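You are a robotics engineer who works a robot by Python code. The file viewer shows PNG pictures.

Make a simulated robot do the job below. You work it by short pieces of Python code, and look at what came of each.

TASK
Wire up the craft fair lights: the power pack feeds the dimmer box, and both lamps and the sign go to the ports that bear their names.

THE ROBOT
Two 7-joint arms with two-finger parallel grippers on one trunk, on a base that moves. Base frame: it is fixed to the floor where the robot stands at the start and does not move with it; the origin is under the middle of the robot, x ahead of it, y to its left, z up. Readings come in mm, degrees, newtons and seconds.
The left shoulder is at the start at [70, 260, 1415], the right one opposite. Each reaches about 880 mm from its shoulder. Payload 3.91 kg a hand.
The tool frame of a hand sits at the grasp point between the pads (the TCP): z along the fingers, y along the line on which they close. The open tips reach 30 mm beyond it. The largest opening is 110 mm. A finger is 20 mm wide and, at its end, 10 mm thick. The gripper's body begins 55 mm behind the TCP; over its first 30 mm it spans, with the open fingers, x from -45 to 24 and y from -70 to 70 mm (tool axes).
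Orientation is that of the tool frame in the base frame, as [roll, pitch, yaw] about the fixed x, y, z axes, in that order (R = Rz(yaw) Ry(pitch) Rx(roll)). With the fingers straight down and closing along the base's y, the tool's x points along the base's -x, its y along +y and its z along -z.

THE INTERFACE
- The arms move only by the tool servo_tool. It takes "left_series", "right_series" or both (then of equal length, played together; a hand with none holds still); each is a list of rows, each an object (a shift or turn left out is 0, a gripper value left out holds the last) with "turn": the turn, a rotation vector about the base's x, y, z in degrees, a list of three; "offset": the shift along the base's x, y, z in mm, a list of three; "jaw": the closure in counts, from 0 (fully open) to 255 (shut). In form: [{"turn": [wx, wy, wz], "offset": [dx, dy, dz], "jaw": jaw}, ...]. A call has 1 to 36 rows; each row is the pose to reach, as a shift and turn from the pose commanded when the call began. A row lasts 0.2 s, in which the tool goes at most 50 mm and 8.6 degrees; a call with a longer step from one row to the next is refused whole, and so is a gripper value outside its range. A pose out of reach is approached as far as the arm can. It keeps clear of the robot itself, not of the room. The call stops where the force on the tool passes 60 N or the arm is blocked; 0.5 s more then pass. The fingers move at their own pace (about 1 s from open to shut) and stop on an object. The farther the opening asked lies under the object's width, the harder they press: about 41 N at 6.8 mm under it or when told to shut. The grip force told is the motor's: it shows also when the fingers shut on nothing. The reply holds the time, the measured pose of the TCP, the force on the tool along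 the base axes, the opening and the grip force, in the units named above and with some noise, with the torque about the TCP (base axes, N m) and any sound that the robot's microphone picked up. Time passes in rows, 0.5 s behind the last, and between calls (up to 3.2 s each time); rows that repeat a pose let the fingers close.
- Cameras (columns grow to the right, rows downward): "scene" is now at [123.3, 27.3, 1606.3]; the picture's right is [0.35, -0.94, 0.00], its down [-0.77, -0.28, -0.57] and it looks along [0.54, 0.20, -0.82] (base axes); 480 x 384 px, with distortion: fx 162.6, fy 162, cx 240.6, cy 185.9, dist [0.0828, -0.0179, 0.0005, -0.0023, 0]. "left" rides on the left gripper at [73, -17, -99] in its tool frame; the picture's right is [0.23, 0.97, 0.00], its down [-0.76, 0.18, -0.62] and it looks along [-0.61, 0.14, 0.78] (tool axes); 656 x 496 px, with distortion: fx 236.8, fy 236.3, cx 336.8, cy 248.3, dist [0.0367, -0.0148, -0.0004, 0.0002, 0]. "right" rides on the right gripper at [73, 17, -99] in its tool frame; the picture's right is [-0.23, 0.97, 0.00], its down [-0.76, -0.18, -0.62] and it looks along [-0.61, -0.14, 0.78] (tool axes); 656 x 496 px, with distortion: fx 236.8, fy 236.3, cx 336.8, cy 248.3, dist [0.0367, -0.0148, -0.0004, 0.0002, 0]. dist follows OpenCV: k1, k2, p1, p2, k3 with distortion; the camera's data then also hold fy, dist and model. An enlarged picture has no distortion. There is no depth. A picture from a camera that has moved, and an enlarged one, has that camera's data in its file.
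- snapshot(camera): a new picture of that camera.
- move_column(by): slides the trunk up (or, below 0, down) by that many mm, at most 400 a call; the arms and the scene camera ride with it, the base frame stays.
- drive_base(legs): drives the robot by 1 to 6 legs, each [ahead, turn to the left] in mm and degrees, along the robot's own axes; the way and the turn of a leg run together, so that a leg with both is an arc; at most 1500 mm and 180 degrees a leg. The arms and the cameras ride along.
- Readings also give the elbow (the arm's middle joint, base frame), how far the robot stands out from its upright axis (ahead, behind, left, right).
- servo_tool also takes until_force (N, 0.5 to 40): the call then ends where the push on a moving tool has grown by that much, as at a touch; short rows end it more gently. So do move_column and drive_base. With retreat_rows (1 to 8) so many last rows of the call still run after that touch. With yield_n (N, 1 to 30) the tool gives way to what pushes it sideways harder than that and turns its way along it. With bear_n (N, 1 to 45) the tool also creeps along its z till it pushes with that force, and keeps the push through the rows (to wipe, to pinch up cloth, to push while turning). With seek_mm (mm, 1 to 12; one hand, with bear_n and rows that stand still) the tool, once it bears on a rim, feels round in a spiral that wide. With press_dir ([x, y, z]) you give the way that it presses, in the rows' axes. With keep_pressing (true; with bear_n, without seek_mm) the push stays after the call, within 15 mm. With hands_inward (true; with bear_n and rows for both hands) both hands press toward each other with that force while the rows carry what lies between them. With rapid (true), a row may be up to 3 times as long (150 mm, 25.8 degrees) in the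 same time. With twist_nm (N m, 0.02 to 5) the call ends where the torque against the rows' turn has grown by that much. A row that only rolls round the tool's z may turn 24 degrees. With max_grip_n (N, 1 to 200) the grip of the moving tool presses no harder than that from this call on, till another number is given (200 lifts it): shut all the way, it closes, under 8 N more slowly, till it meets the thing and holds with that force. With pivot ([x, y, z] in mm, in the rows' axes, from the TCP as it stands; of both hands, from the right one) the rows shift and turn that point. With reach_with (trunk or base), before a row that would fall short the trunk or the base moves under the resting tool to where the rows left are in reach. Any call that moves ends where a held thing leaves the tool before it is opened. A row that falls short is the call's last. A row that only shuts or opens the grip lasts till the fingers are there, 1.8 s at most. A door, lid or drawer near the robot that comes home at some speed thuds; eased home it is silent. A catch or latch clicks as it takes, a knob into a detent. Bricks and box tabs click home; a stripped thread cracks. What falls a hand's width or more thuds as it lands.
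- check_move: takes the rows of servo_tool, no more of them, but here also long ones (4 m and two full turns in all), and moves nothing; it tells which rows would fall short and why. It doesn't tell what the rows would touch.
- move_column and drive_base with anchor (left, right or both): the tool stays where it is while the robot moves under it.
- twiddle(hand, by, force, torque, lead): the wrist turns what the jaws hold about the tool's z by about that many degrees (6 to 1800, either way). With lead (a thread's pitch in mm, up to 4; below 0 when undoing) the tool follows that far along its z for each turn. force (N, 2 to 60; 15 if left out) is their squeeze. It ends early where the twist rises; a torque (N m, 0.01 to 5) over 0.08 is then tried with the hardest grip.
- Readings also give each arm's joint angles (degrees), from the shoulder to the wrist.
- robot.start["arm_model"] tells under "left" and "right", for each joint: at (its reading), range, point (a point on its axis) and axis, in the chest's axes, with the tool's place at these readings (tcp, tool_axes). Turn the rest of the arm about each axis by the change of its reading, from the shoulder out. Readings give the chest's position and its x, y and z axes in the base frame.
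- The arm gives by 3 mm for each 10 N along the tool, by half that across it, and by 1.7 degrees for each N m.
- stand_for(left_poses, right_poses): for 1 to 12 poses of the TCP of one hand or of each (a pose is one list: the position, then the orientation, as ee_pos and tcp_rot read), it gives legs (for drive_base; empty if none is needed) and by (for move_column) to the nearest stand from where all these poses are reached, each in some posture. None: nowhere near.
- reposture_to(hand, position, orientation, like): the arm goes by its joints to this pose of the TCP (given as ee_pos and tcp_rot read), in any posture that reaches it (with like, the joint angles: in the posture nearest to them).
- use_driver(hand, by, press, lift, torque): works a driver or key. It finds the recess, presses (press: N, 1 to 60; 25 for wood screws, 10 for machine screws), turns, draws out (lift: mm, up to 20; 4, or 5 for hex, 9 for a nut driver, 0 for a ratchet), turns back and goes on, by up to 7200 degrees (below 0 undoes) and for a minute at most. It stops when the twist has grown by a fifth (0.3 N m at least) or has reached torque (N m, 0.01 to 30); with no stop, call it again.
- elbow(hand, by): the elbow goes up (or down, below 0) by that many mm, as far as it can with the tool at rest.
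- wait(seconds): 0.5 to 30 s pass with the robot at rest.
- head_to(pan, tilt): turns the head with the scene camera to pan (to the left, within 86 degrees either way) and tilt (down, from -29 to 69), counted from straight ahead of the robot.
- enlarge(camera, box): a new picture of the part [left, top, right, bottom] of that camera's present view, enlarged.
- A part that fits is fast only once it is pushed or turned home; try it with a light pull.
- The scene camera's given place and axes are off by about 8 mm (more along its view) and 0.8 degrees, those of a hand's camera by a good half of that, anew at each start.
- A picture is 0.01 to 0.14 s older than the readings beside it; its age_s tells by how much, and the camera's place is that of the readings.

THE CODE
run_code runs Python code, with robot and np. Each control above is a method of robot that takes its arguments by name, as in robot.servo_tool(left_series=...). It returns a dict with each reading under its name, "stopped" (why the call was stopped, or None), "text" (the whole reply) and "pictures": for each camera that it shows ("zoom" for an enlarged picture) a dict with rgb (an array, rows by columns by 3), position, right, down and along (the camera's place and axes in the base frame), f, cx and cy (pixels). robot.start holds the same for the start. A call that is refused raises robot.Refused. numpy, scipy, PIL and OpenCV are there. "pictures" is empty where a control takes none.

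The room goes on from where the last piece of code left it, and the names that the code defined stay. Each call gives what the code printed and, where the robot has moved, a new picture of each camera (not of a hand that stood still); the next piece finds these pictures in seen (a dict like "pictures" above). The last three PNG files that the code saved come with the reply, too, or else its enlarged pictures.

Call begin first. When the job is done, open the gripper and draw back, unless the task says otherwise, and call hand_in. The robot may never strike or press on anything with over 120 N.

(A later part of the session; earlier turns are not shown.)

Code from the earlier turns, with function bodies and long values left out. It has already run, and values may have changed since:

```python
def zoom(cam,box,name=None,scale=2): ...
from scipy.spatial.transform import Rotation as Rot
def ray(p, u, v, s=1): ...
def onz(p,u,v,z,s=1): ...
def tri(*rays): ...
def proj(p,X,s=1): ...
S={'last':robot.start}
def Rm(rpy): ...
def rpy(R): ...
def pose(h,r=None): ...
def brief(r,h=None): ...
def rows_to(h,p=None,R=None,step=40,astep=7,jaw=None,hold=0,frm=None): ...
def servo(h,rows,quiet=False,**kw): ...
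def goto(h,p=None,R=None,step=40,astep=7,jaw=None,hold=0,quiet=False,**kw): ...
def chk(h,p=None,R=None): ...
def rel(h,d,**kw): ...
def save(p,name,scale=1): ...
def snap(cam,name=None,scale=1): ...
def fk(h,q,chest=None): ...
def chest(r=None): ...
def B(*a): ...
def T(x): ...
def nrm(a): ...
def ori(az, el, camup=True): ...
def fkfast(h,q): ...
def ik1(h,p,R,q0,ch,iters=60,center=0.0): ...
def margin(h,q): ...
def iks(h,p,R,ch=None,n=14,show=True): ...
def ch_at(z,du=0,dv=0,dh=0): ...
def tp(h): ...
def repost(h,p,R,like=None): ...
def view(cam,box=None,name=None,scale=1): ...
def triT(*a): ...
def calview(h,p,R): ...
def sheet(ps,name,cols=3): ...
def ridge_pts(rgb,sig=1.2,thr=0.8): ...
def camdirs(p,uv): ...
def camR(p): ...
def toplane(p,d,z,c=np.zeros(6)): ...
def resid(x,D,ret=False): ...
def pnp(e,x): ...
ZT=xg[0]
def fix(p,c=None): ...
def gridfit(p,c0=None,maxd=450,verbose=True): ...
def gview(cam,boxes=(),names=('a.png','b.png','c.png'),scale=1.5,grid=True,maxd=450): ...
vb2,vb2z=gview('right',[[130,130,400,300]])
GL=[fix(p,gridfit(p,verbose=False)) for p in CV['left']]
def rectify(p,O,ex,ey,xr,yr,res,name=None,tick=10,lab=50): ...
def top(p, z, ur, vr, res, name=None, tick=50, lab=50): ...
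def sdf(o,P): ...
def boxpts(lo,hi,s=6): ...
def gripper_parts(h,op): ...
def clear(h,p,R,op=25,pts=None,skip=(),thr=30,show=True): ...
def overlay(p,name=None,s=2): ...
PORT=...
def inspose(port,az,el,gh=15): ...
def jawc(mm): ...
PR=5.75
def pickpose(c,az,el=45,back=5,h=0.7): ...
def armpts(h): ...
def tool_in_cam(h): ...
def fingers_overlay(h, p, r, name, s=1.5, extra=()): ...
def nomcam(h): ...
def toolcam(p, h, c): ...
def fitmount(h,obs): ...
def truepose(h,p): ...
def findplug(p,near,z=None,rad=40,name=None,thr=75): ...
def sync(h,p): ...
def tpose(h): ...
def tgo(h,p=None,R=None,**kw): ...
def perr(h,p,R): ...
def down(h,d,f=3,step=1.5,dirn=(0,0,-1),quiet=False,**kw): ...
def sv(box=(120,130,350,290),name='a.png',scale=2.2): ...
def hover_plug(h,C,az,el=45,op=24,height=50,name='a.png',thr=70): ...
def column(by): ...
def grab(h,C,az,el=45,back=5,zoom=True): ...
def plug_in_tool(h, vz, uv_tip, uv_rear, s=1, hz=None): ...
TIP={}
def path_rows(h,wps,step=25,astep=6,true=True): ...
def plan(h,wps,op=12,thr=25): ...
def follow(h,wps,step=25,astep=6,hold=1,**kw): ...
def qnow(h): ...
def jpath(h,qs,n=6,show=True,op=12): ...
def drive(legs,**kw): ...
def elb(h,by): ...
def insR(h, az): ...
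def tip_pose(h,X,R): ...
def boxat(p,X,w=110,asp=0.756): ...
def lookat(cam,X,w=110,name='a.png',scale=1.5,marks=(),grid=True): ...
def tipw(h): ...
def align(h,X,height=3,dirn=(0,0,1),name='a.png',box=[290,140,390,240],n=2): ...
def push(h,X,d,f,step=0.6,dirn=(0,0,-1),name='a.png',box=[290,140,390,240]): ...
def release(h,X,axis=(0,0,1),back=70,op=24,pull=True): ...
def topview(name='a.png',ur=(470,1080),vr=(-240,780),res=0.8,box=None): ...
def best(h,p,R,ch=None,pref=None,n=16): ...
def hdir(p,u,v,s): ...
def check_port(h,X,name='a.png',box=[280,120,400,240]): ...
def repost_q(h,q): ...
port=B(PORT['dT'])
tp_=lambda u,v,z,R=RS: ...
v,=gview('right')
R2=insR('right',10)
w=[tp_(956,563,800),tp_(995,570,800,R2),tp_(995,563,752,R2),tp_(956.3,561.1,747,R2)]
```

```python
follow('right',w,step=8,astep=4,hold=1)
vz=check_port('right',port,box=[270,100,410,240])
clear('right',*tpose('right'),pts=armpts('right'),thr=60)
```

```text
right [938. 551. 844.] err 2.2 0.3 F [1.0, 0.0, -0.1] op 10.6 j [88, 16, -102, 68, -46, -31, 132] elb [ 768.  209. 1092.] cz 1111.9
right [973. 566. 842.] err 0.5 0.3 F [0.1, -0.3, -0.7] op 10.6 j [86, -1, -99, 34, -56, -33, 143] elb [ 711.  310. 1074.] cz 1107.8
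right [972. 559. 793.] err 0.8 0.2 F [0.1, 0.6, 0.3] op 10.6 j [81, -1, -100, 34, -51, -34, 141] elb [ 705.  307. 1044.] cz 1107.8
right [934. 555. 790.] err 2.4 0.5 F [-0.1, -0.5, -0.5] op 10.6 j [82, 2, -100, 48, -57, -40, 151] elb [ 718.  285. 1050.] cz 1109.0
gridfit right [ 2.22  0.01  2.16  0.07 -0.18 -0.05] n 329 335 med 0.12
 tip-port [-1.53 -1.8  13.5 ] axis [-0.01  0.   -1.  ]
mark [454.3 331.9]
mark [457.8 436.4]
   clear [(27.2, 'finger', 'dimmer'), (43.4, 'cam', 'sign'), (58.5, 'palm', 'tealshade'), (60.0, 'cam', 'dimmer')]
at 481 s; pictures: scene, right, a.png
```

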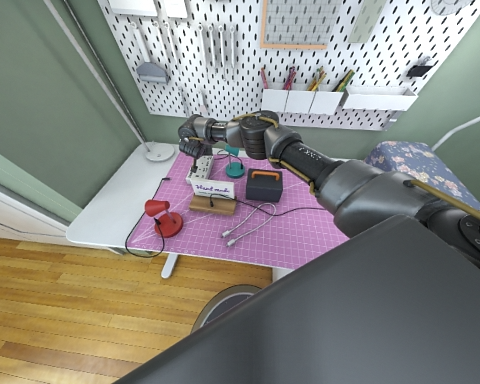

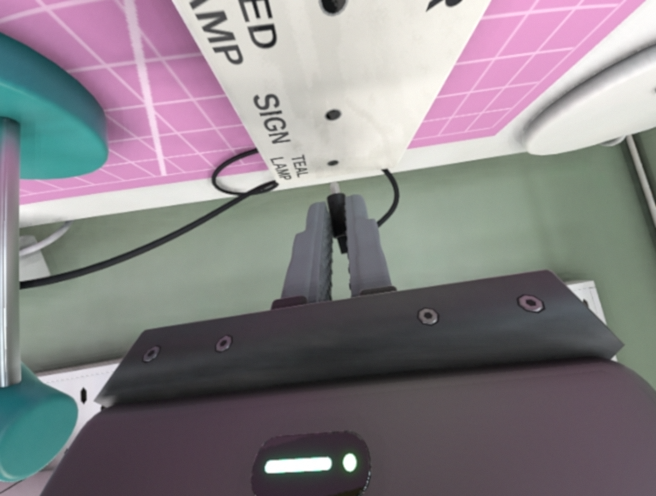

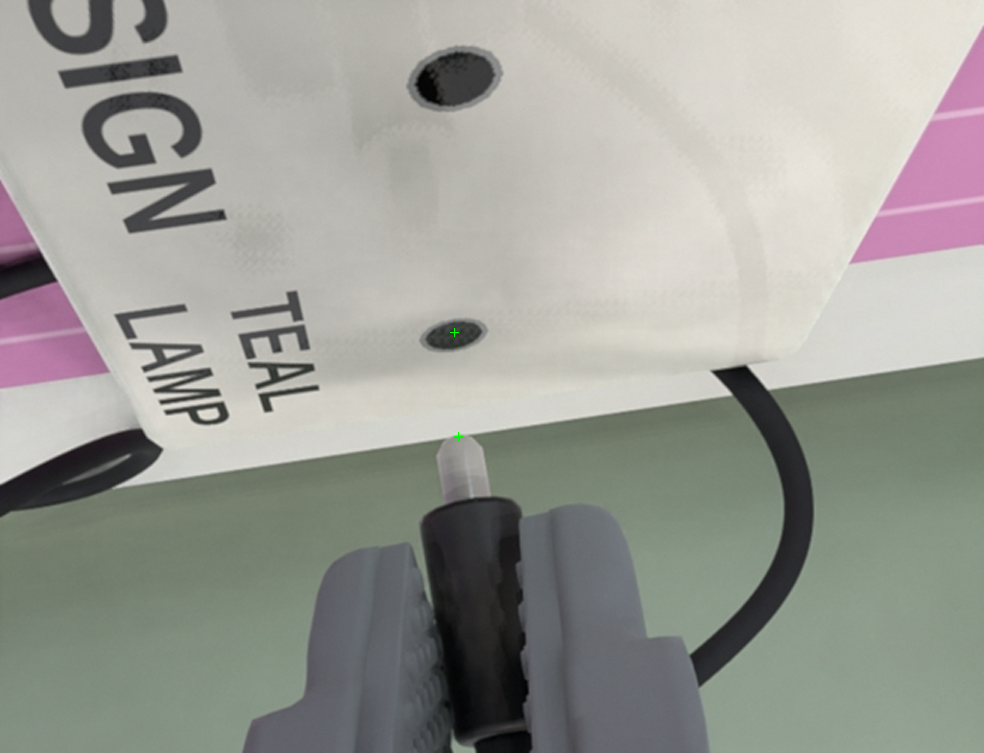

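```python
print('dT',triT(ray(vz,453.5,335,1.5),ray(GL[2],444,132),ray(vb2,54,189)))
print('dS',triT(ray(vz,454.5,78,1.5),ray(GL[2],414.3,117)))
print(T(onz(vz,453.5,335,733.2,1.5)),T(onz(vz,454.5,78,733.2,1.5)))
PORT['dT']=[956.6,561.1,733.2];port=B(PORT['dT'])
vz2=align('right',port,n=3,name='b.png')
r=push('right',port,13,6)
```

```text
dT (array([956.3, 561. , 733.2]), array([0.1, 0.2, 0.3]))
dS (array([912. , 560.9, 733.3]), array([0.2, 0.2]))
[956.64 560.97 733.2 ] [912.07 561.08 733.2 ]
gridfit right [ 2.75 -0.53  1.41  0.12 -0.05 -0.03] n 338 385 med 0.1
 tip-port [0.54 0.74 2.53] axis [-0.01  0.   -1.  ] [0.2, -0.2, -0.3]
gridfit right [ 2.79 -1.65  3.25  0.02 -0.09  0.01] n 335 376 med 0.1
 tip-port [-0.04 -0.45  3.34] axis [-0.01  0.   -1.  ] [0.3, -0.8, 0.2]
mark [443.1 273.9]
mark [444.3 312.3]
stopped F [-0.7 -1.6  0.4] op 10.6 []
gridfit right [ 3.11 -0.53  1.67 -0.01 -0.06 -0.07] n 309 386 med 0.11
 tip-port [-0.19  0.38 -4.08] axis [ 0.  0. -1.]
at 487 s; pictures: scene, right, b.png, a.png
```

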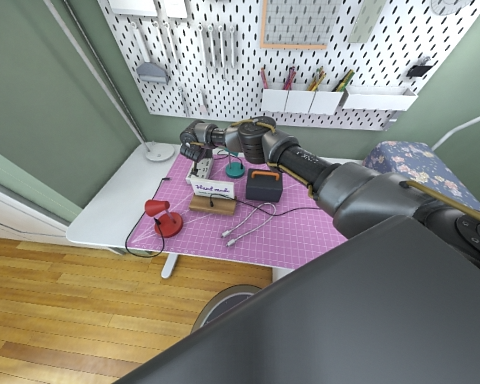

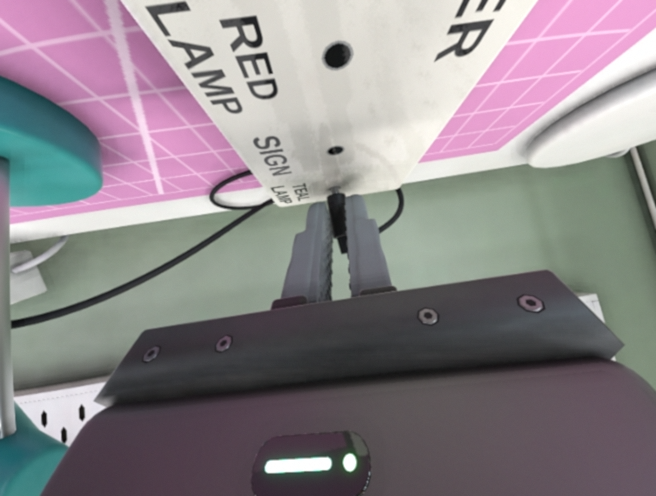

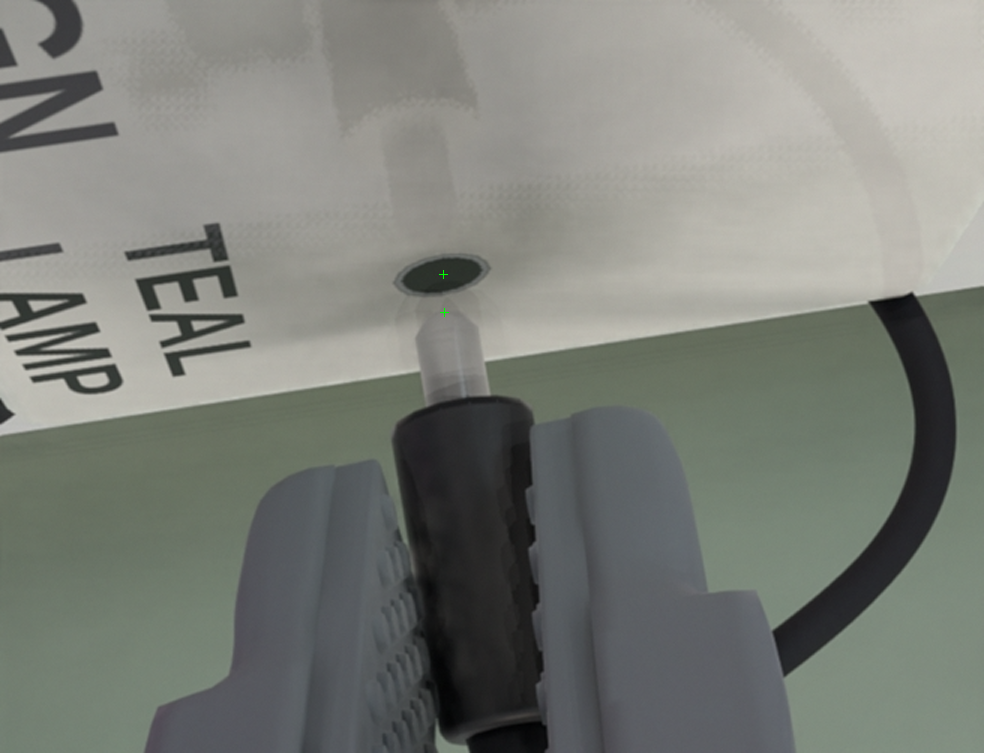

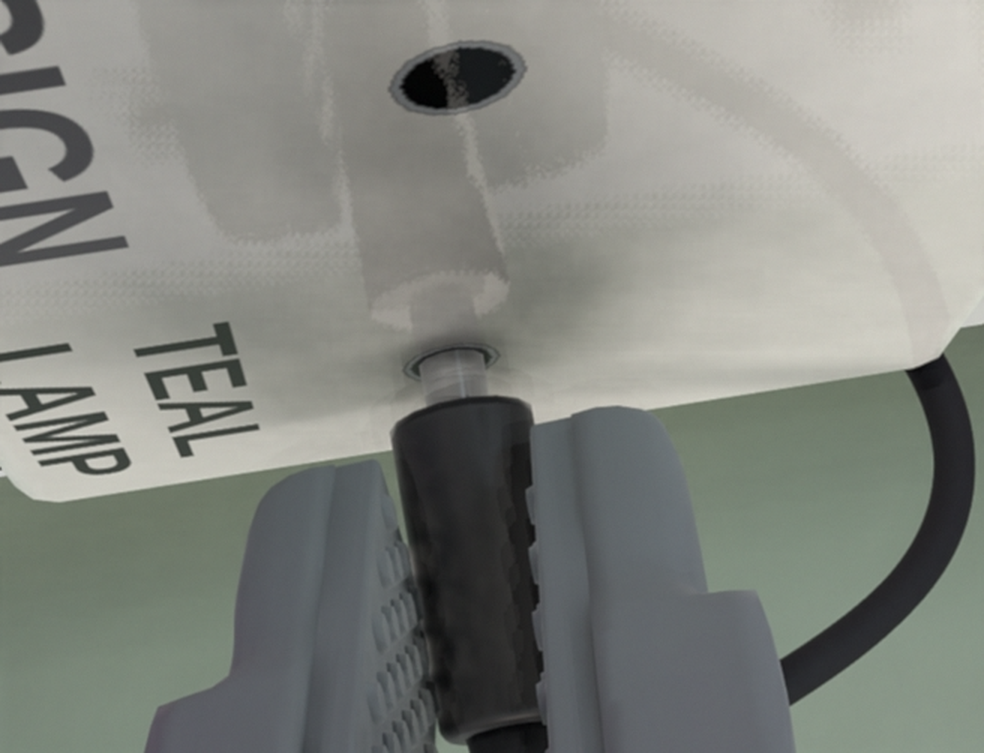

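```python
r=push('right',port,13,20,name='b.png')
if 'snap' in r['text']:
    release('right',port,back=28)
    clear('right',*tpose('right'),pts=armpts('right'),thr=60)
    lookat('right',port+[0,0,15],130,'a.png')
    P,R=tpose('right');w=[(P+B(-5,0,70),None)];plan('right',w,24,thr=50)
```

```text
ran out F [ 1.3 -0.1 13.8] op 10.6 ['heard: snap']
gridfit right [ 2.02 -0.69  1.77  0.05 -0.04 -0.11] n 259 417 med 0.13
 tip-port [-0.17  0.42 -9.6 ] axis [ 0.01  0.   -1.  ]
eased F [ 0.2 -1.5  0.3] tip [-0.3  0.3 -9.7]
pull held [ 1.2 -0.5  0.6] tip [ -1.    0.8 -11.1] []
reseat True [ 1.5 -0.3  0.4] tip [ -1.    0.8 -11.1] []
backed None [-0.8 -1.2  0.2] []
   clear [(24.4, 'finger', 'dimmer'), (27.2, 'cam', 'sign'), (57.1, 'cam', 'dimmer')]
gridfit right [ 1.68 -0.7   1.53  0.01 -0.08  0.  ] n 302 385 med 0.11
every row is in reach
  path clear [((27.4, 0), ('cam', 'sign')), ((41.3, 0), ('finger', 'dimmer'))] of 3
at 502 s; pictures: scene, right, b.png, a.png
```

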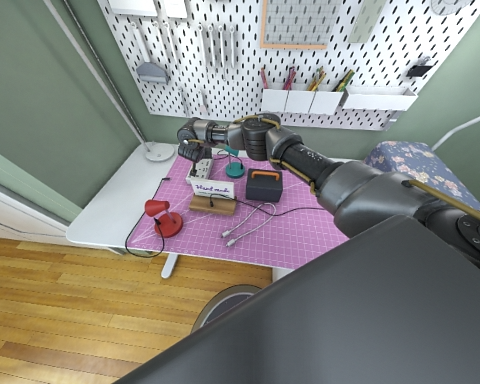

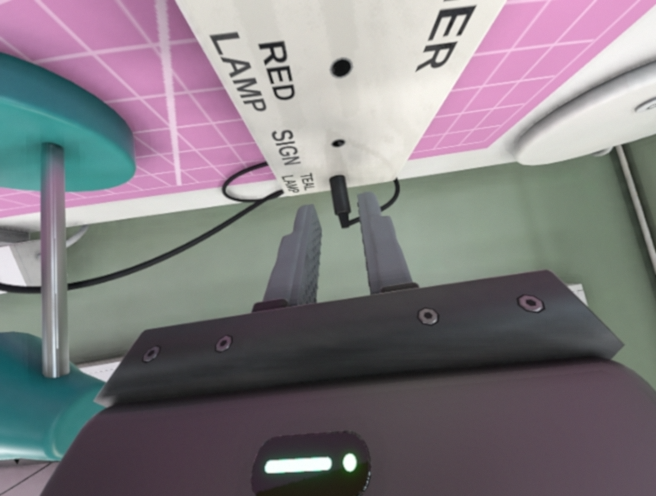

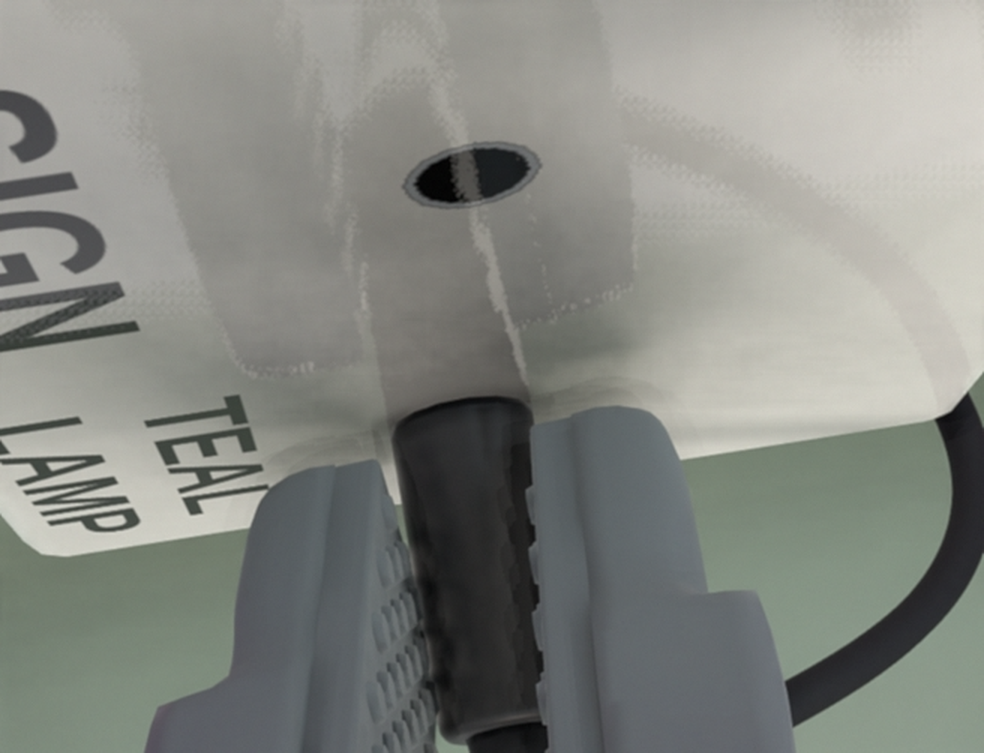

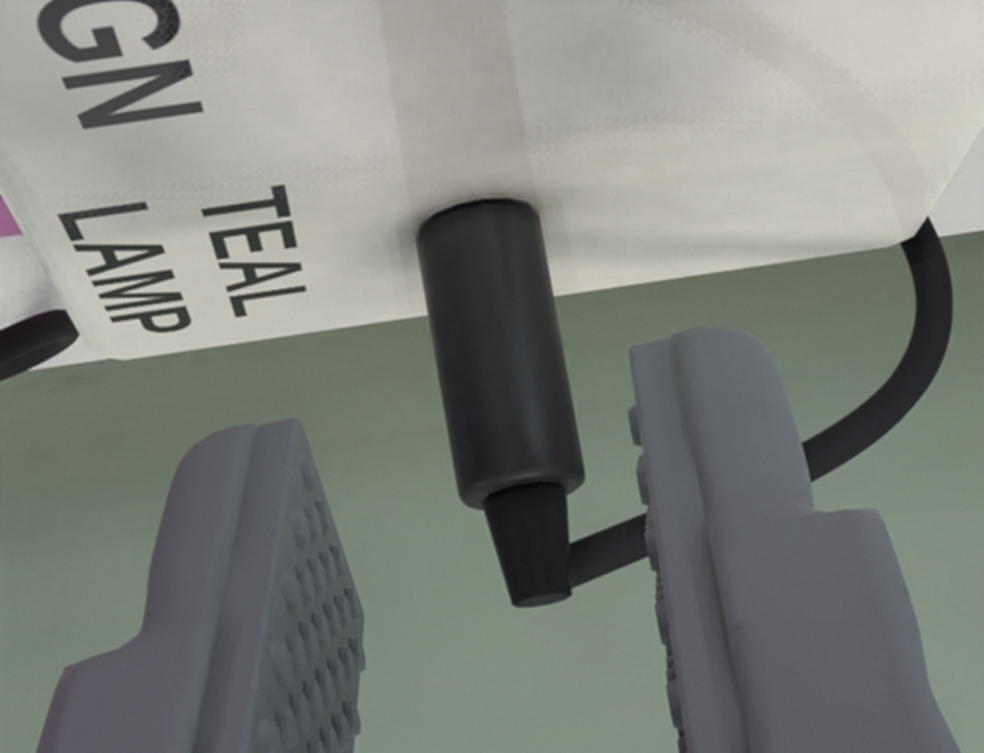

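```python
follow('right',w+[(B(860,480,960),None),(B(800,350,1000),ori(20,50,False))],step=20,hold=0)
r=goto('left',pose('left')[0]+[0,0,60],None,quiet=True)
column(80)
drive([[0,-33]])
r=robot.head_to(pan=0,tilt=55);S['last']=r
tv=topview('a.png')
print(qnow('right'),qnow('left'))
```

```text
right [908. 554. 852.] err 3.7 0.1 F [-0.2, 0.5, 0.6] op 24.7 j [84, 4, -88, 56, -72, -48, 156] elb [ 731.  280. 1070.] cz 1110.2
right [862. 478. 961.] err 2.5 0.1 F [-0.3, -0.6, 0.7] op 24.7 j [51, 6, -30, 99, -12, -112, 57] elb [687. 221. 891.] cz 1110.6
right [851. 457. 969.] err 122.4 8.9 F [0.0, -0.8, -0.1] op 24.7 j [51, 9, -33, 105, -1, -115, 47] elb [695. 206. 890.] cz 1110.3
right pos [758.3, 597.4, 969.6] rot [-179.8, 44.1, -157.9] F [0.0, -0.8, -0.1] T [0.0, -0.02, -0.04] open 24.7 gf 0.1
    j [50.7, 8.8, -33.1, 104.9, -0.8, -115.0, 47.4] elb [648.7, 323.3, 890.2]
    ['right hand out of reach, approached as far as the arm can: row 2 (row 2: joint 6 at its end (1 is at the shoulder); short by 12.0 mm and 1.0 degrees)', "right joints allow a turn about the tool's z of: [130.0, -20.0]"]
chest [ 215.  253. 1187.] L [ 327.  857. 1038.] R [ 852.  458. 1047.] None
chest [ 214.  251. 1187.] hd -0.2 L [ 639.  696. 1039.] R [ 860.   74. 1049.] None
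gridfit scene [ 0.97  0.83  0.11 -0.   -0.04  0.05] n 731 713 med 0.29
[  51.1    8.8  -33.2  104.8   -0.4 -115.4   47.1] [101.   87.3 -85.3 115.9 -71.8  24.3  66.9]
at 514 s; pictures: scene, right, left, a.png
```

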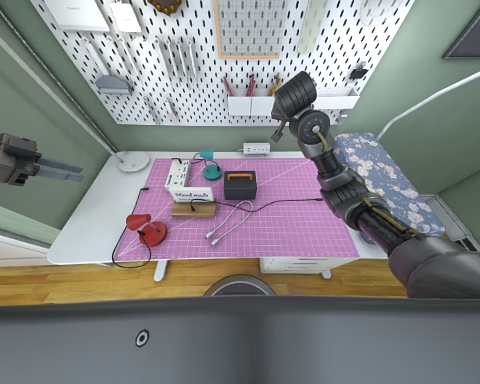

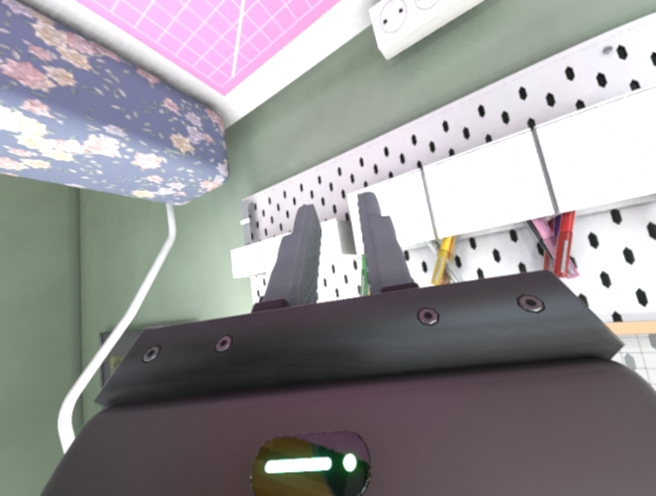

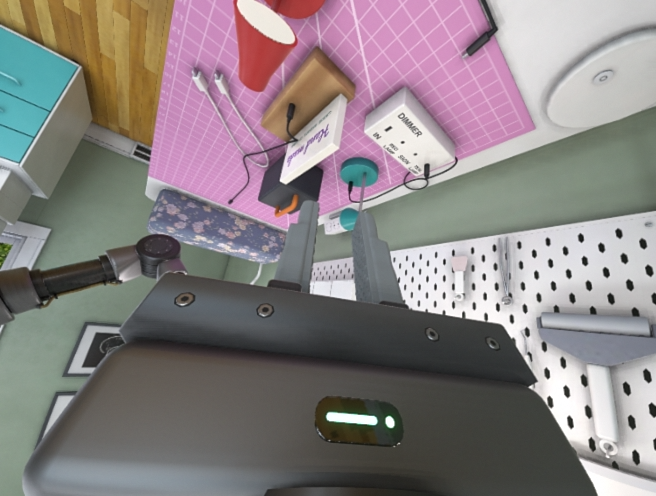

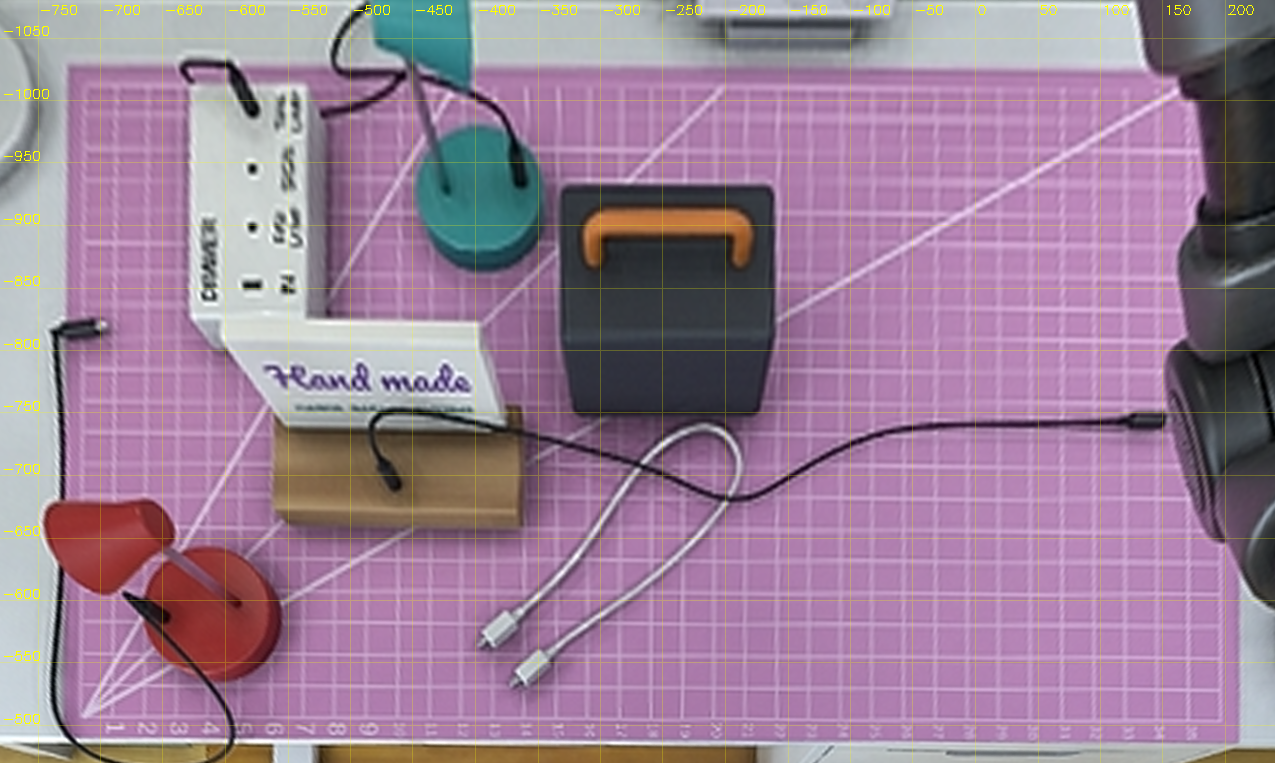

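```python
def follow(h,wps,step=25,astep=6,hold=1,seg=6,guard=25,**kw):
    for P,R in wps:
        rows,poses=path_rows(h,[(P,R)],step,astep);goal=poses[-1]
        while True:
            rows,poses=path_rows(h,[goal],step,astep);last=len(rows)<=seg+1
            if not last: rows=rows[:seg]
            tp_x,tR=poses[len(rows)-1]
            r=servo(h,rows+[rows[-1]]*(hold if last else 0),quiet=True,**kw)
            Pn,Rn=tpose(h);e=np.linalg.norm(Pn-tp_x);ea=np.degrees(Rot.from_matrix(Rn@tR.T).magnitude())
            cl=[c for c in clear(h,Pn,Rn,r[h+'_opening'],np.array(armpts(h)),show=False,thr=guard) if c[1] in('fore','upper')]
            bad=r['stopped'] or e>10 or ea>4 or cl
            if last or bad:break
        print(h,T(Pn).round(0),'err %.1f %.1f'%(e,ea),'F',r[h+'_force'],'op',r[h+'_opening'],'j',np.round(r[h+'_joint angles']).astype(int).tolist(),'elb',T(r[h+'_elbow']).round(0),'cz',r['chest position'][2])
        if bad:
            print('ABORT',cl);brief(r,h);return False
    return True
C=B(744,-138,ZT+PR);p,R=pickpose(C,-89)
for z,du,dh in[(1187,0,0),(1187,-70,0),(1187,0,-15),(1260,0,0),(1120,-60,0)]:
    print(z,du,dh);iks('right',p,R,ch_at(z,du,0,dh),n=10)
print('left');
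for z,du,dh in[(1187,0,-30),(1150,0,-40)]:
    print(z,du,dh);iks('left',p,R,ch_at(z,du,0,dh),n=10)
```

```text
1187 0 0
  margin 3 [  32.   26.  -53.   80.   10. -112.  -68.] elbow [ 485. -154.  900.] wrist [741.  15. 856.]
  margin 3 [  29.   23.  -40.   80.  -15. -112.  -53.] elbow [ 476. -141.  888.] wrist [741.  15. 856.]
  margin 0 [ 36. -23.  29.  66.  80. -12. 169.] elbow [514. 123. 917.] wrist [741.  15. 856.]
1187 -70 0
  margin 13 [  43.   14.  -62.   52.   52. -102. -106.] elbow [477. -79. 924.] wrist [741.  15. 856.]
  margin 12 [  40.   19.  -49.   61.    4. -103.  -68.] elbow [ 463. -109.  920.] wrist [741.  15. 856.]
  margin 2 [ 62.  10. -72.  27. -82. -67.  17.] elbow [ 549.  -45. 1015.] wrist [741.  15. 856.]
  margin 0 [ 77. -23. 135.  61.  -2.  35. 114.] elbow [ 556.  116. 1084.] wrist [741.  15. 856.]
1187 0 -15
  margin 13 [  45.    1.  -75.   48.   59. -102. -113.] elbow [482. -71. 925.] wrist [741.  15. 856.]
  margin 12 [  43.    7.  -53.   59.  -24. -103.  -46.] elbow [ 470. -108.  923.] wrist [741.  15. 856.]
  margin 11 [  43.    8.  -61.   61.    2. -104.  -66.] elbow [ 465. -113.  920.] wrist [741.  15. 856.]
  margin 3 [ 60.  -4. -73.  27. -81. -74.  15.] elbow [ 546.  -53. 1009.] wrist [741.  15. 856.]
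1260 0 0
  margin 16 [ 33.  19. -41.  59. -46. -99. -21.] elbow [ 502. -112.  968.] wrist [741.  15. 856.]
  margin 15 [  33.   19.  -63.   61.   41. -100.  -89.] elbow [ 491. -108.  958.] wrist [741.  15. 856.]
  margin 15 [  31.   21.  -49.   66.  -10. -100.  -50.] elbow [ 484. -124.  960.] wrist [741.  15. 856.]
  margin 0 [ 56.  12. -91.  38. -84. -54.  36.] elbow [ 594.  -60. 1049.] wrist [741.  15. 856.]
1120 -60 0
  margin 0 [  40.   22.  -45.   76.   -0. -115.  -69.] elbow [ 469. -134.  859.] wrist [741.  15. 856.]
  margin 0 [ 50. -23.  38.  58.  81.  -5. 165.] elbow [512. 119. 911.] wrist [741.  15. 856.]
  margin 0 [  84.    8. -135.   57.  -84.   -9.   54.] elbow [ 596.  -39. 1057.] wrist [741.  15. 856.]
left
1187 0 -30
  margin 29 [  61.    6.  -93.   55.  -24.   -5. -113.] elbow [ 696.  281. 1002.] wrist [741.  15. 856.]
  margin 0 [ 31. -23.  14.  55. -26. -59. 140.] elbow [514. 214. 902.] wrist [741.  15. 856.]
1150 0 -40
  margin 46 [  56.   23.  -79.   76.  -31.  -18. -112.] elbow [745. 301. 956.] wrist [741.  15. 856.]
  margin 0 [ 27. -23.  27.  75. -35. -71. 146.] elbow [490. 180. 848.] wrist [741.  15. 856.]
at 514 s; pictures: none, as the robot has not moved
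```

```python
pR,RR=B(640,-130,1020),ori(20,50,True);qR=best('right',pR,RR)
jp=jpath('right',[qR],6,op=24)
pL,RL=B(700,470,1000),ori(-20,50,True);qL=best('left',pL,RL,pref=np.array([90,35,-110,110,-55,-30,-30]))
jp2=jpath('left',[qL],6,op=24)
```

```text
best margin 1 [ 80.  83. -66. 143. -68. -15. -53.] elbow [ 354. -382. 1187.]
[ 885.   37. 1122.] az -16 el 22 plug dir [ 0.32 -0.44 -0.84] elb [ 593. -130. 1005.] []
[ 879.   24. 1169.] az -5 el 7 plug dir [ 0.6  -0.68 -0.41] elb [ 578. -203. 1047.] []
[ 851.   15. 1171.] az 7 el 5 plug dir [ 0.79 -0.61  0.04] elb [ 544. -267. 1090.] []
[ 805.  -12. 1135.] az 16 el 14 plug dir [ 0.91 -0.29  0.28] elb [ 494. -320. 1130.] []
[ 737.  -65. 1077.] az 20 el 30 plug dir [0.97 0.08 0.21] elb [ 429. -359. 1164.] []
[ 640. -130. 1020.] az 20 el 50 plug dir [ 0.94  0.34 -0.09] elb [ 354. -382. 1187.] []
  best margin 3 [ 109.   45. -108.  141.  -65.  -33.  -19.] elbow [ 562.  756. 1271.]
[ 662.  659. 1021.] az -54 el 60 plug dir [ 0.16  0.35 -0.92] elb [ 379.  878. 1207.] []
[ 681.  622. 1010.] az -44 el 63 plug dir [ 0.45  0.43 -0.78] elb [ 422.  863. 1218.] []
[ 695.  584. 1002.] az -33 el 63 plug dir [ 0.71  0.38 -0.6 ] elb [ 463.  844. 1230.] []
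[703. 546. 999.] az -24 el 60 plug dir [ 0.89  0.21 -0.4 ] elb [ 500.  819. 1243.] []
[705. 508. 998.] az -20 el 55 plug dir [ 0.98 -0.05 -0.22] elb [ 533.  790. 1257.] []
[ 700.  470. 1000.] az -20 el 50 plug dir [ 0.94 -0.34 -0.09] elb [ 562.  756. 1271.] []
at 514 s; pictures: none, as the robot has not moved
```

```python
pR,RR=B(680,-190,1000),ori(10,55,True);qR=best('right',pR,RR)
jp=jpath('right',[qR],4,op=24)
follow('right',jp[:1],hold=0)
r=repost_q('right',qR)
if r is None: follow('right',jp[1:],hold=0)
pL,RL=B(740,440,960),ori(-30,50,True);qL=best('left',pL,RL,pref=np.array([90,35,-110,110,-55,-30,-30]))
jp2=jpath('left',[qL],4,op=24)
r=repost_q('left',qL)
```

```text
best margin 15 [ 88.  82. -79. 129. -69. -15. -55.] elbow [ 365. -380. 1190.]
[ 898.   32. 1142.] az -13 el 14 plug dir [ 0.44 -0.64 -0.63] elb [ 594. -164. 1034.] []
[ 883.    1. 1150.] az 3 el 9 plug dir [ 0.75 -0.65  0.05] elb [ 554. -262. 1104.] []
[ 819.  -80. 1083.] az 10 el 26 plug dir [ 0.95 -0.2   0.23] elb [ 474. -336. 1161.] []
[ 680. -190. 1000.] az 10 el 55 plug dir [ 0.97  0.17 -0.18] elb [ 365. -380. 1190.] []
right [ 898.   32. 1143.] err 1.3 0.2 F [0.6, 0.0, 0.1] op 24.7 j [59, 26, -42, 111, -22, -90, 23] elb [ 595. -159. 1029.] cz 1186.6
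right pos [703.1, -69.5, 1000.1] rot [-179.9, -34.7, 19.9] F [0.1, -0.6, 0.1] T [-0.03, 0.01, 0.02] open 24.7 gf 0.0
    j [80.6, 81.7, -70.3, 129.3, -70.5, -15.0, -55.8] elb [423.7, -307.3, 1185.2]
  best margin 16 [ 91.  46. -94. 128. -59. -33. -46.] elbow [ 572.  763. 1189.]
[ 684.  648. 1011.] az -51 el 60 plug dir [ 0.36  0.38 -0.85] elb [ 402.  874. 1206.] []
[719. 588. 989.] az -39 el 61 plug dir [ 0.77  0.29 -0.57] elb [ 465.  847. 1206.] []
[738. 517. 971.] az -31 el 56 plug dir [ 0.96 -0.07 -0.28] elb [ 522.  810. 1200.] []
[740. 440. 960.] az -30 el 50 plug dir [ 0.86 -0.5  -0.09] elb [ 572.  763. 1189.] []
left pos [652.3, 561.5, 959.4] rot [179.9, -40.1, -19.8] F [0.5, -0.2, -0.2] T [-0.02, 0.01, -0.03] open 24.4 gf 0.1
    j [92.1, 46.1, -96.1, 128.6, -58.0, -32.4, -45.7] elb [430.7, 849.6, 1193.4]
at 522 s; pictures: scene, right, left
```

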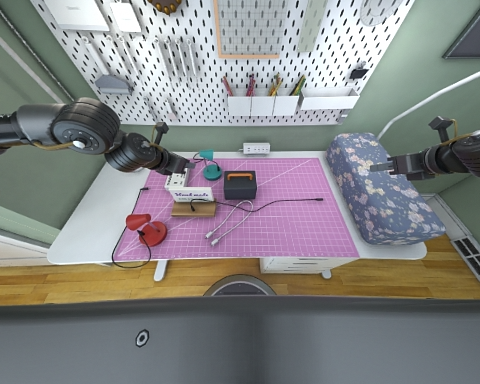

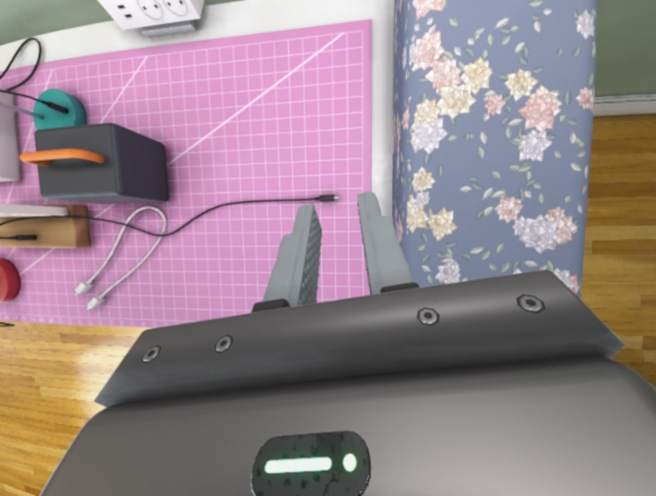

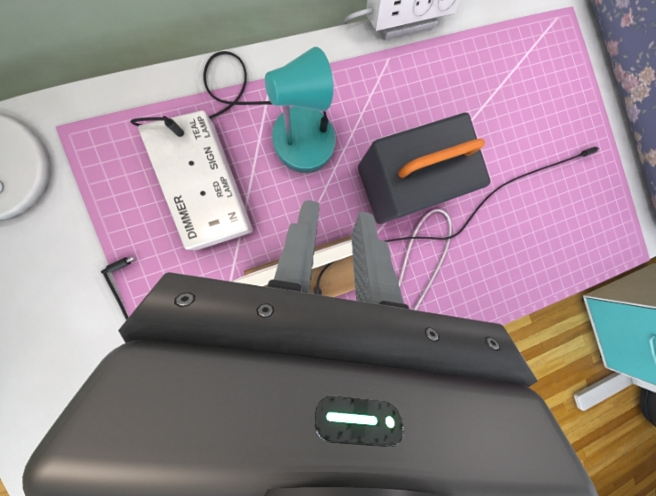

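```python
drive([[0,-32]])
r=robot.head_to(pan=28,tilt=55);S['last']=r
v,=gview('left');sync('left',v)
w=[(B(760,-60,900),ori(-80,45,True)),(p+[0,0,50],R)]
plan('left',w+[(p+[0,0,2],R)],24,thr=50)
```

```text
chest [ 215.  253. 1186.] hd -32.4 L [759. 129. 961.] R [ 374. -370. 1000.] None
gridfit left [ 2.38 -1.38  1.08  0.19 -0.07  0.1 ] n 1391 1279 med 0.16
every row is in reach
  path clear [((2.7, 20), ('finger', 'table')), ((39.5, 20), ('box', 'table'))] of 20
at 526 s; pictures: scene, right, left
```

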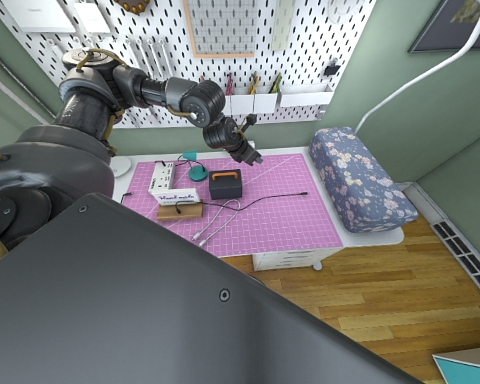

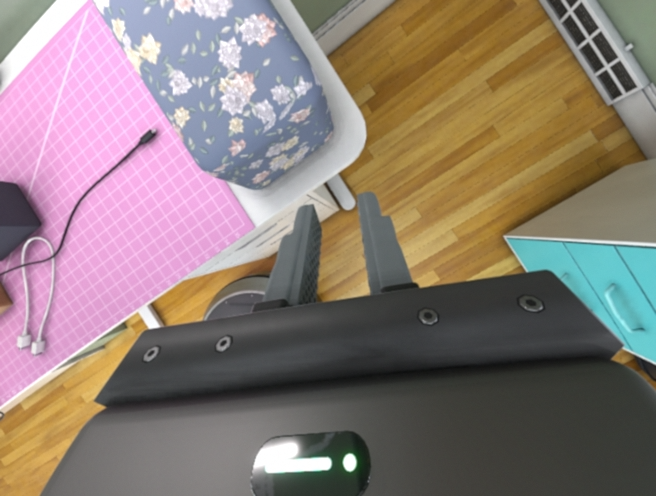

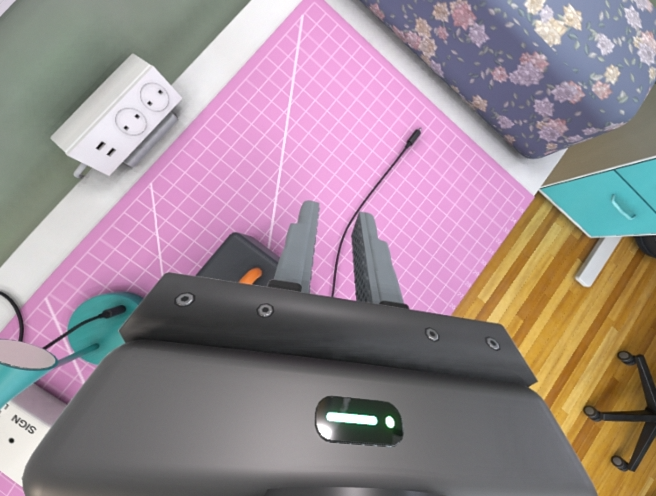

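```python
ok=follow('left',w[:1],hold=0)
if ok: ok=follow('left',w[1:],step=20,hold=0)
if ok: res=hover_plug('left',C,-89)
```

```text
left [761. -60. 900.] err 1.0 0.3 F [0.2, -0.7, 0.6] op 24.4 j [81, 25, -95, 94, -37, -21, -81] elb [ 779.  353. 1126.] cz 1185.5
left [ 746. -118.  771.] err 2.3 0.4 F [-0.4, 0.6, 0.1] op 24.4 j [70, 12, -100, 68, -23, -9, -100] elb [ 735.  289. 1048.] cz 1185.5
left pos [753.7, 12.3, 772.3] rot [179.6, -45.1, -78.5] F [-0.1, 1.1, 0.5] T [-0.03, 0.03, 0.01] open 24.4 gf 0.0
    j [69.4, 12.2, -100.1, 68.6, -23.3, -8.8, -99.9] elb [675.4, 413.7, 1048.0]
    ["left joints allow a turn about the tool's z of: [100.0, -290.0]"]
gridfit left [ 1.64 -2.78  0.81  0.08  0.02  0.01] n 736 755 med 0.12
plug [ 741.9 -133.8  698.6] az -90.0 len 31.8 wid 11.2
   clear [(51.1, 'finger', 'table')]
at 532 s; pictures: scene, left, b.png, a.png
```

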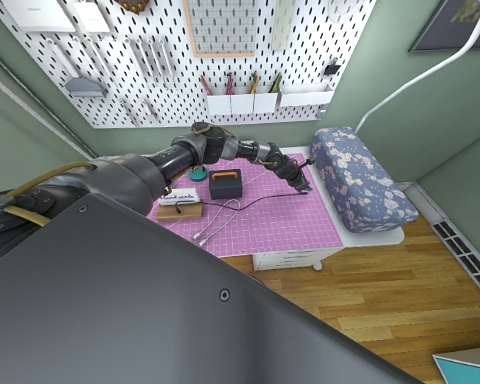

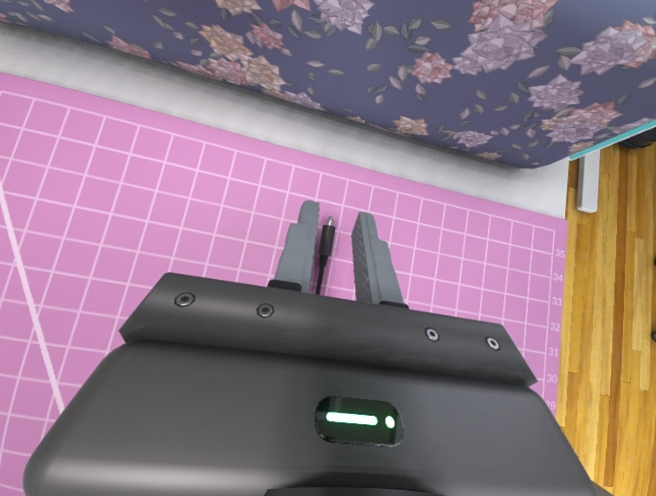

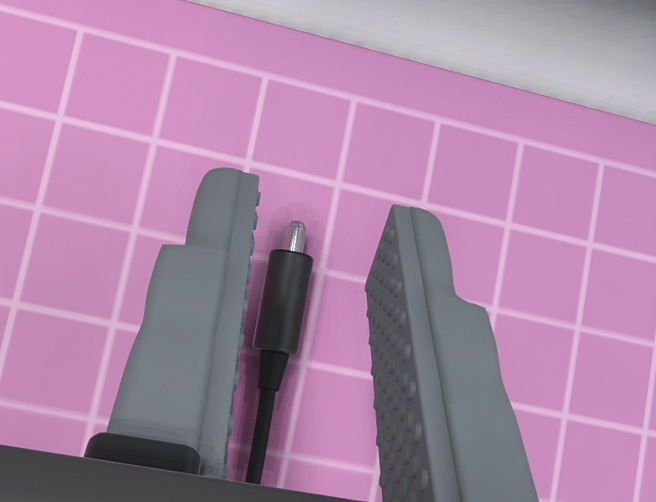

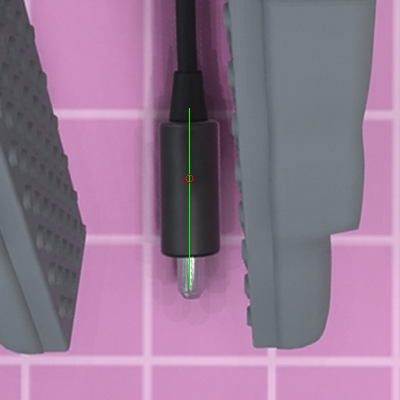

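```python
C,az=res;C=C+B(0,-0.8,0)
v,vz=grab('left',C,az)
r=servo('left',[{'offset':(B(0,5,6)*i).tolist()} for i in range(1,9)])
gb=view('left',[290,160,390,260],'b.png',1)
```

```text
gridfit left [ 0.02 -3.1   1.5   0.07  0.1   0.08] n 864 857 med 0.12
  err(table frame) [-0.1 -0.7 -1.6] [ 0.2 -0.1 -0.1]
touch: True [0.3, -0.1, 1.7]
  err(table frame) [ 0.1  2.4 -1.8] [-0.2 -0.1  0.1]
left pos [750.6, 18.4, 721.3] rot [-179.7, -44.9, -80.0] F [-0.2, -0.5, -0.8] T [-0.01, 0.01, 0.01] open 10.6 gf 41.3
    j [64.8, 10.5, -102.3, 62.0, -18.6, -5.6, -104.5] elb [661.9, 404.8, 1016.1]
    ["left joints allow a turn about the tool's z of: [100.0, -270.0]"]
gridfit left [-0.09 -2.06  2.53  0.09 -0.07  0.02] n 912 900 med 0.12
left pos [744.7, 59.1, 771.3] rot [-179.7, -45.0, -79.9] F [0.4, 0.0, 0.0] T [0.01, -0.01, -0.02] open 10.6 gf 40.7
    j [68.9, 19.7, -100.8, 78.6, -22.1, -11.6, -101.2] elb [682.3, 458.0, 1045.5]
    ["left joints allow a turn about the tool's z of: [100.0, -340.0]"]
at 541 s; pictures: scene, left, a.png, b.png
```

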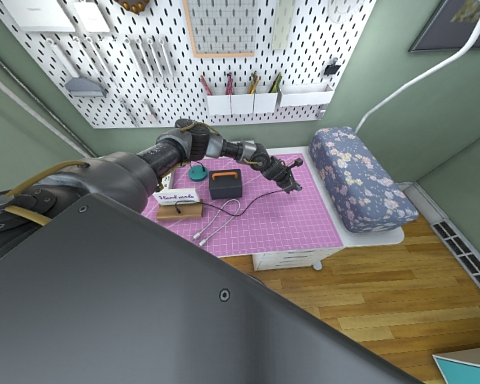

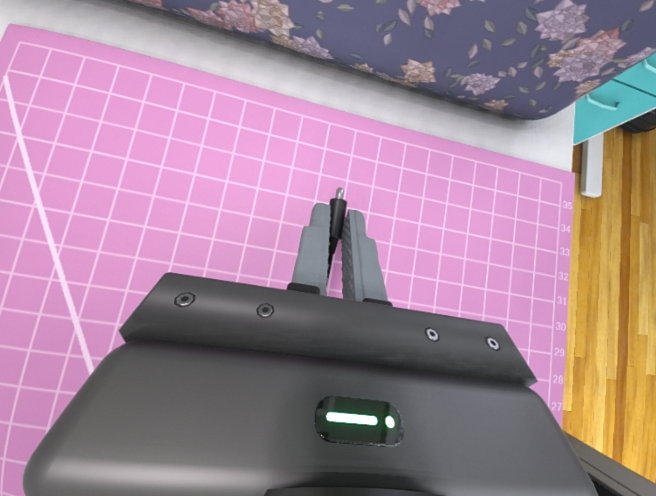

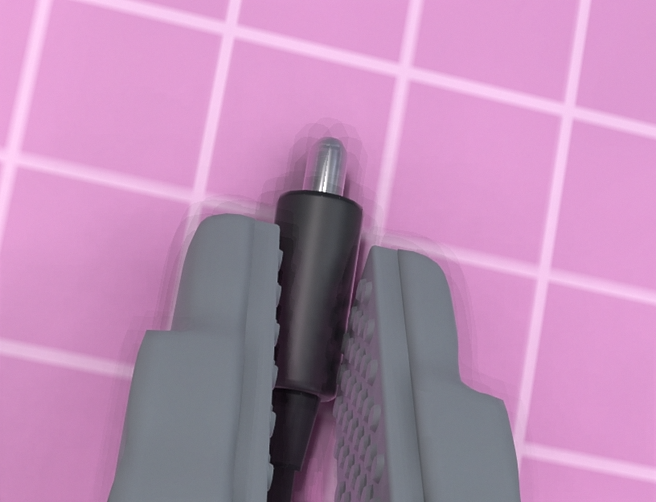

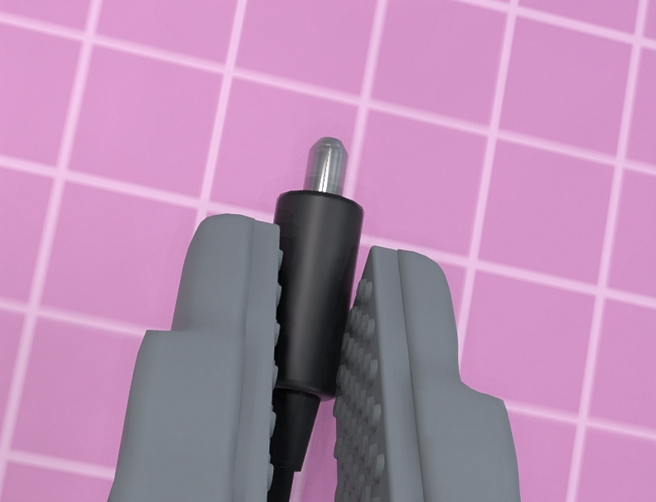

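```python
tip,ax=plug_in_tool('left',vz,(330,138),(283,468));print(tip,ax)
TIP['left']=(tip*[1,0,1],nrm(ax*[1,0,1]))
PORT['dS']=[912.05,561.0,733.2];port=B(PORT['dS'])
RS=insR('left',-75)
pe=tip_pose('left',port+[0,0,-10],RS);qe=best('left',pe,RS);clear('left',pe,RS,24,np.array(fk('left',qe,chest())[2]),thr=50)
qm=best('left',B(760,350,1180),ori(-85,25,False),pref=np.array([100,60,-90,110,-50,20,30]));print(qnow('left'))
jp=jpath('left',[qm],6)
```

```text
[15.12 -0.6  47.57] [ 0.71 -0.03  0.71]
  best margin 64 [ 23.  82. -65.  66. -16.  43.  48.] elbow [ 648.  721. 1115.]
   clear [(6.2, 'finger', 'dimmer'), (46.4, 'finger', 'table')]
  best margin 14 [ 87.  99. -61. 130. -40.  29.  96.] elbow [ 588.  768. 1203.]
[  68.9   19.7 -100.8   78.6  -22.1  -11.6 -101.2]
[798. -14. 842.] az -91 el 40 plug dir [ 0.4  -0.92 -0.02] elb [ 775.  414. 1079.] []
[836.  53. 924.] az -91 el 34 plug dir [ 0.65 -0.74 -0.19] elb [ 778.  497. 1112.] []
[ 852.  128. 1007.] az -90 el 29 plug dir [ 0.69 -0.56 -0.45] elb [ 760.  578. 1144.] []
[ 843.  206. 1083.] az -89 el 26 plug dir [ 0.57 -0.44 -0.69] elb [ 720.  653. 1171.] []
[ 811.  282. 1142.] az -88 el 24 plug dir [ 0.33 -0.37 -0.87] elb [ 662.  718. 1191.] []
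[ 760.  350. 1180.] az -85 el 25 plug dir [ 0.03 -0.34 -0.94] elb [ 588.  768. 1203.] []
at 541 s; pictures: none, as the robot has not moved
```

```python
Ps=[[735,0,850],[720,80,930],[715,160,1010],[720,230,1080],[735,295,1140],[755,350,1180]]
w=[(B(p_),R_) for p_,(_,R_) in zip(Ps,jp)]
print([round(np.linalg.norm(np.array(p_)-[680,457,760])) for p_ in Ps])
plan('left',w,thr=50)
```

```text
[469, 415, 390, 394, 417, 440]
left hand would fall short: row 18 (row 18: joint 7 at its end (1 is at the shoulder); short by 6.0 mm and 83.0 degrees; another posture of the arm reaches the last pose; with reach_with the robot looks for a place from which the rows are in reach)
  path clear [] of 32
at 541 s; pictures: scene
```

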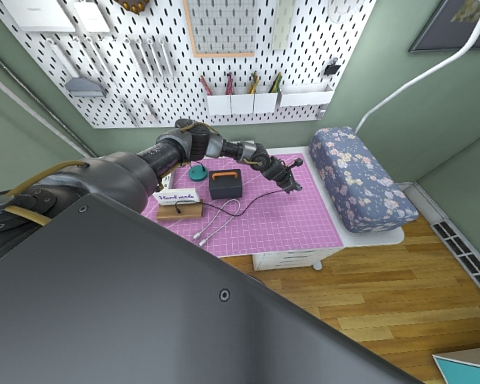

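```python
ok=follow('left',w[:4],step=14,astep=5,hold=0)
plan('left',w[4:],thr=50)
lookat('scene',B(740,330,800),170,'a.png',2);
```

```text
left [736.  -0. 851.] err 1.4 0.5 F [0.0, -0.4, -0.1] op 10.6 j [67, 35, -88, 101, -29, -18, -66] elb [ 771.  435. 1059.] cz 1185.4
left [722.  81. 929.] err 2.5 0.6 F [-0.8, -0.9, -0.5] op 10.6 j [67, 51, -81, 120, -31, -17, -30] elb [ 767.  534. 1087.] cz 1186.8
left [ 714.  160. 1010.] err 1.3 0.3 F [0.6, 0.2, -0.8] op 10.6 j [69, 67, -74, 135, -32, -12, 7] elb [ 736.  626. 1129.] cz 1186.8
left [ 721.  229. 1080.] err 1.5 0.5 F [0.6, 0.7, -0.6] op 10.6 j [74, 82, -68, 139, -32, 1, 40] elb [ 683.  703. 1173.] cz 1186.8
every row is in reach
  path clear [] of 9
at 553 s; pictures: scene, left, a.png
```

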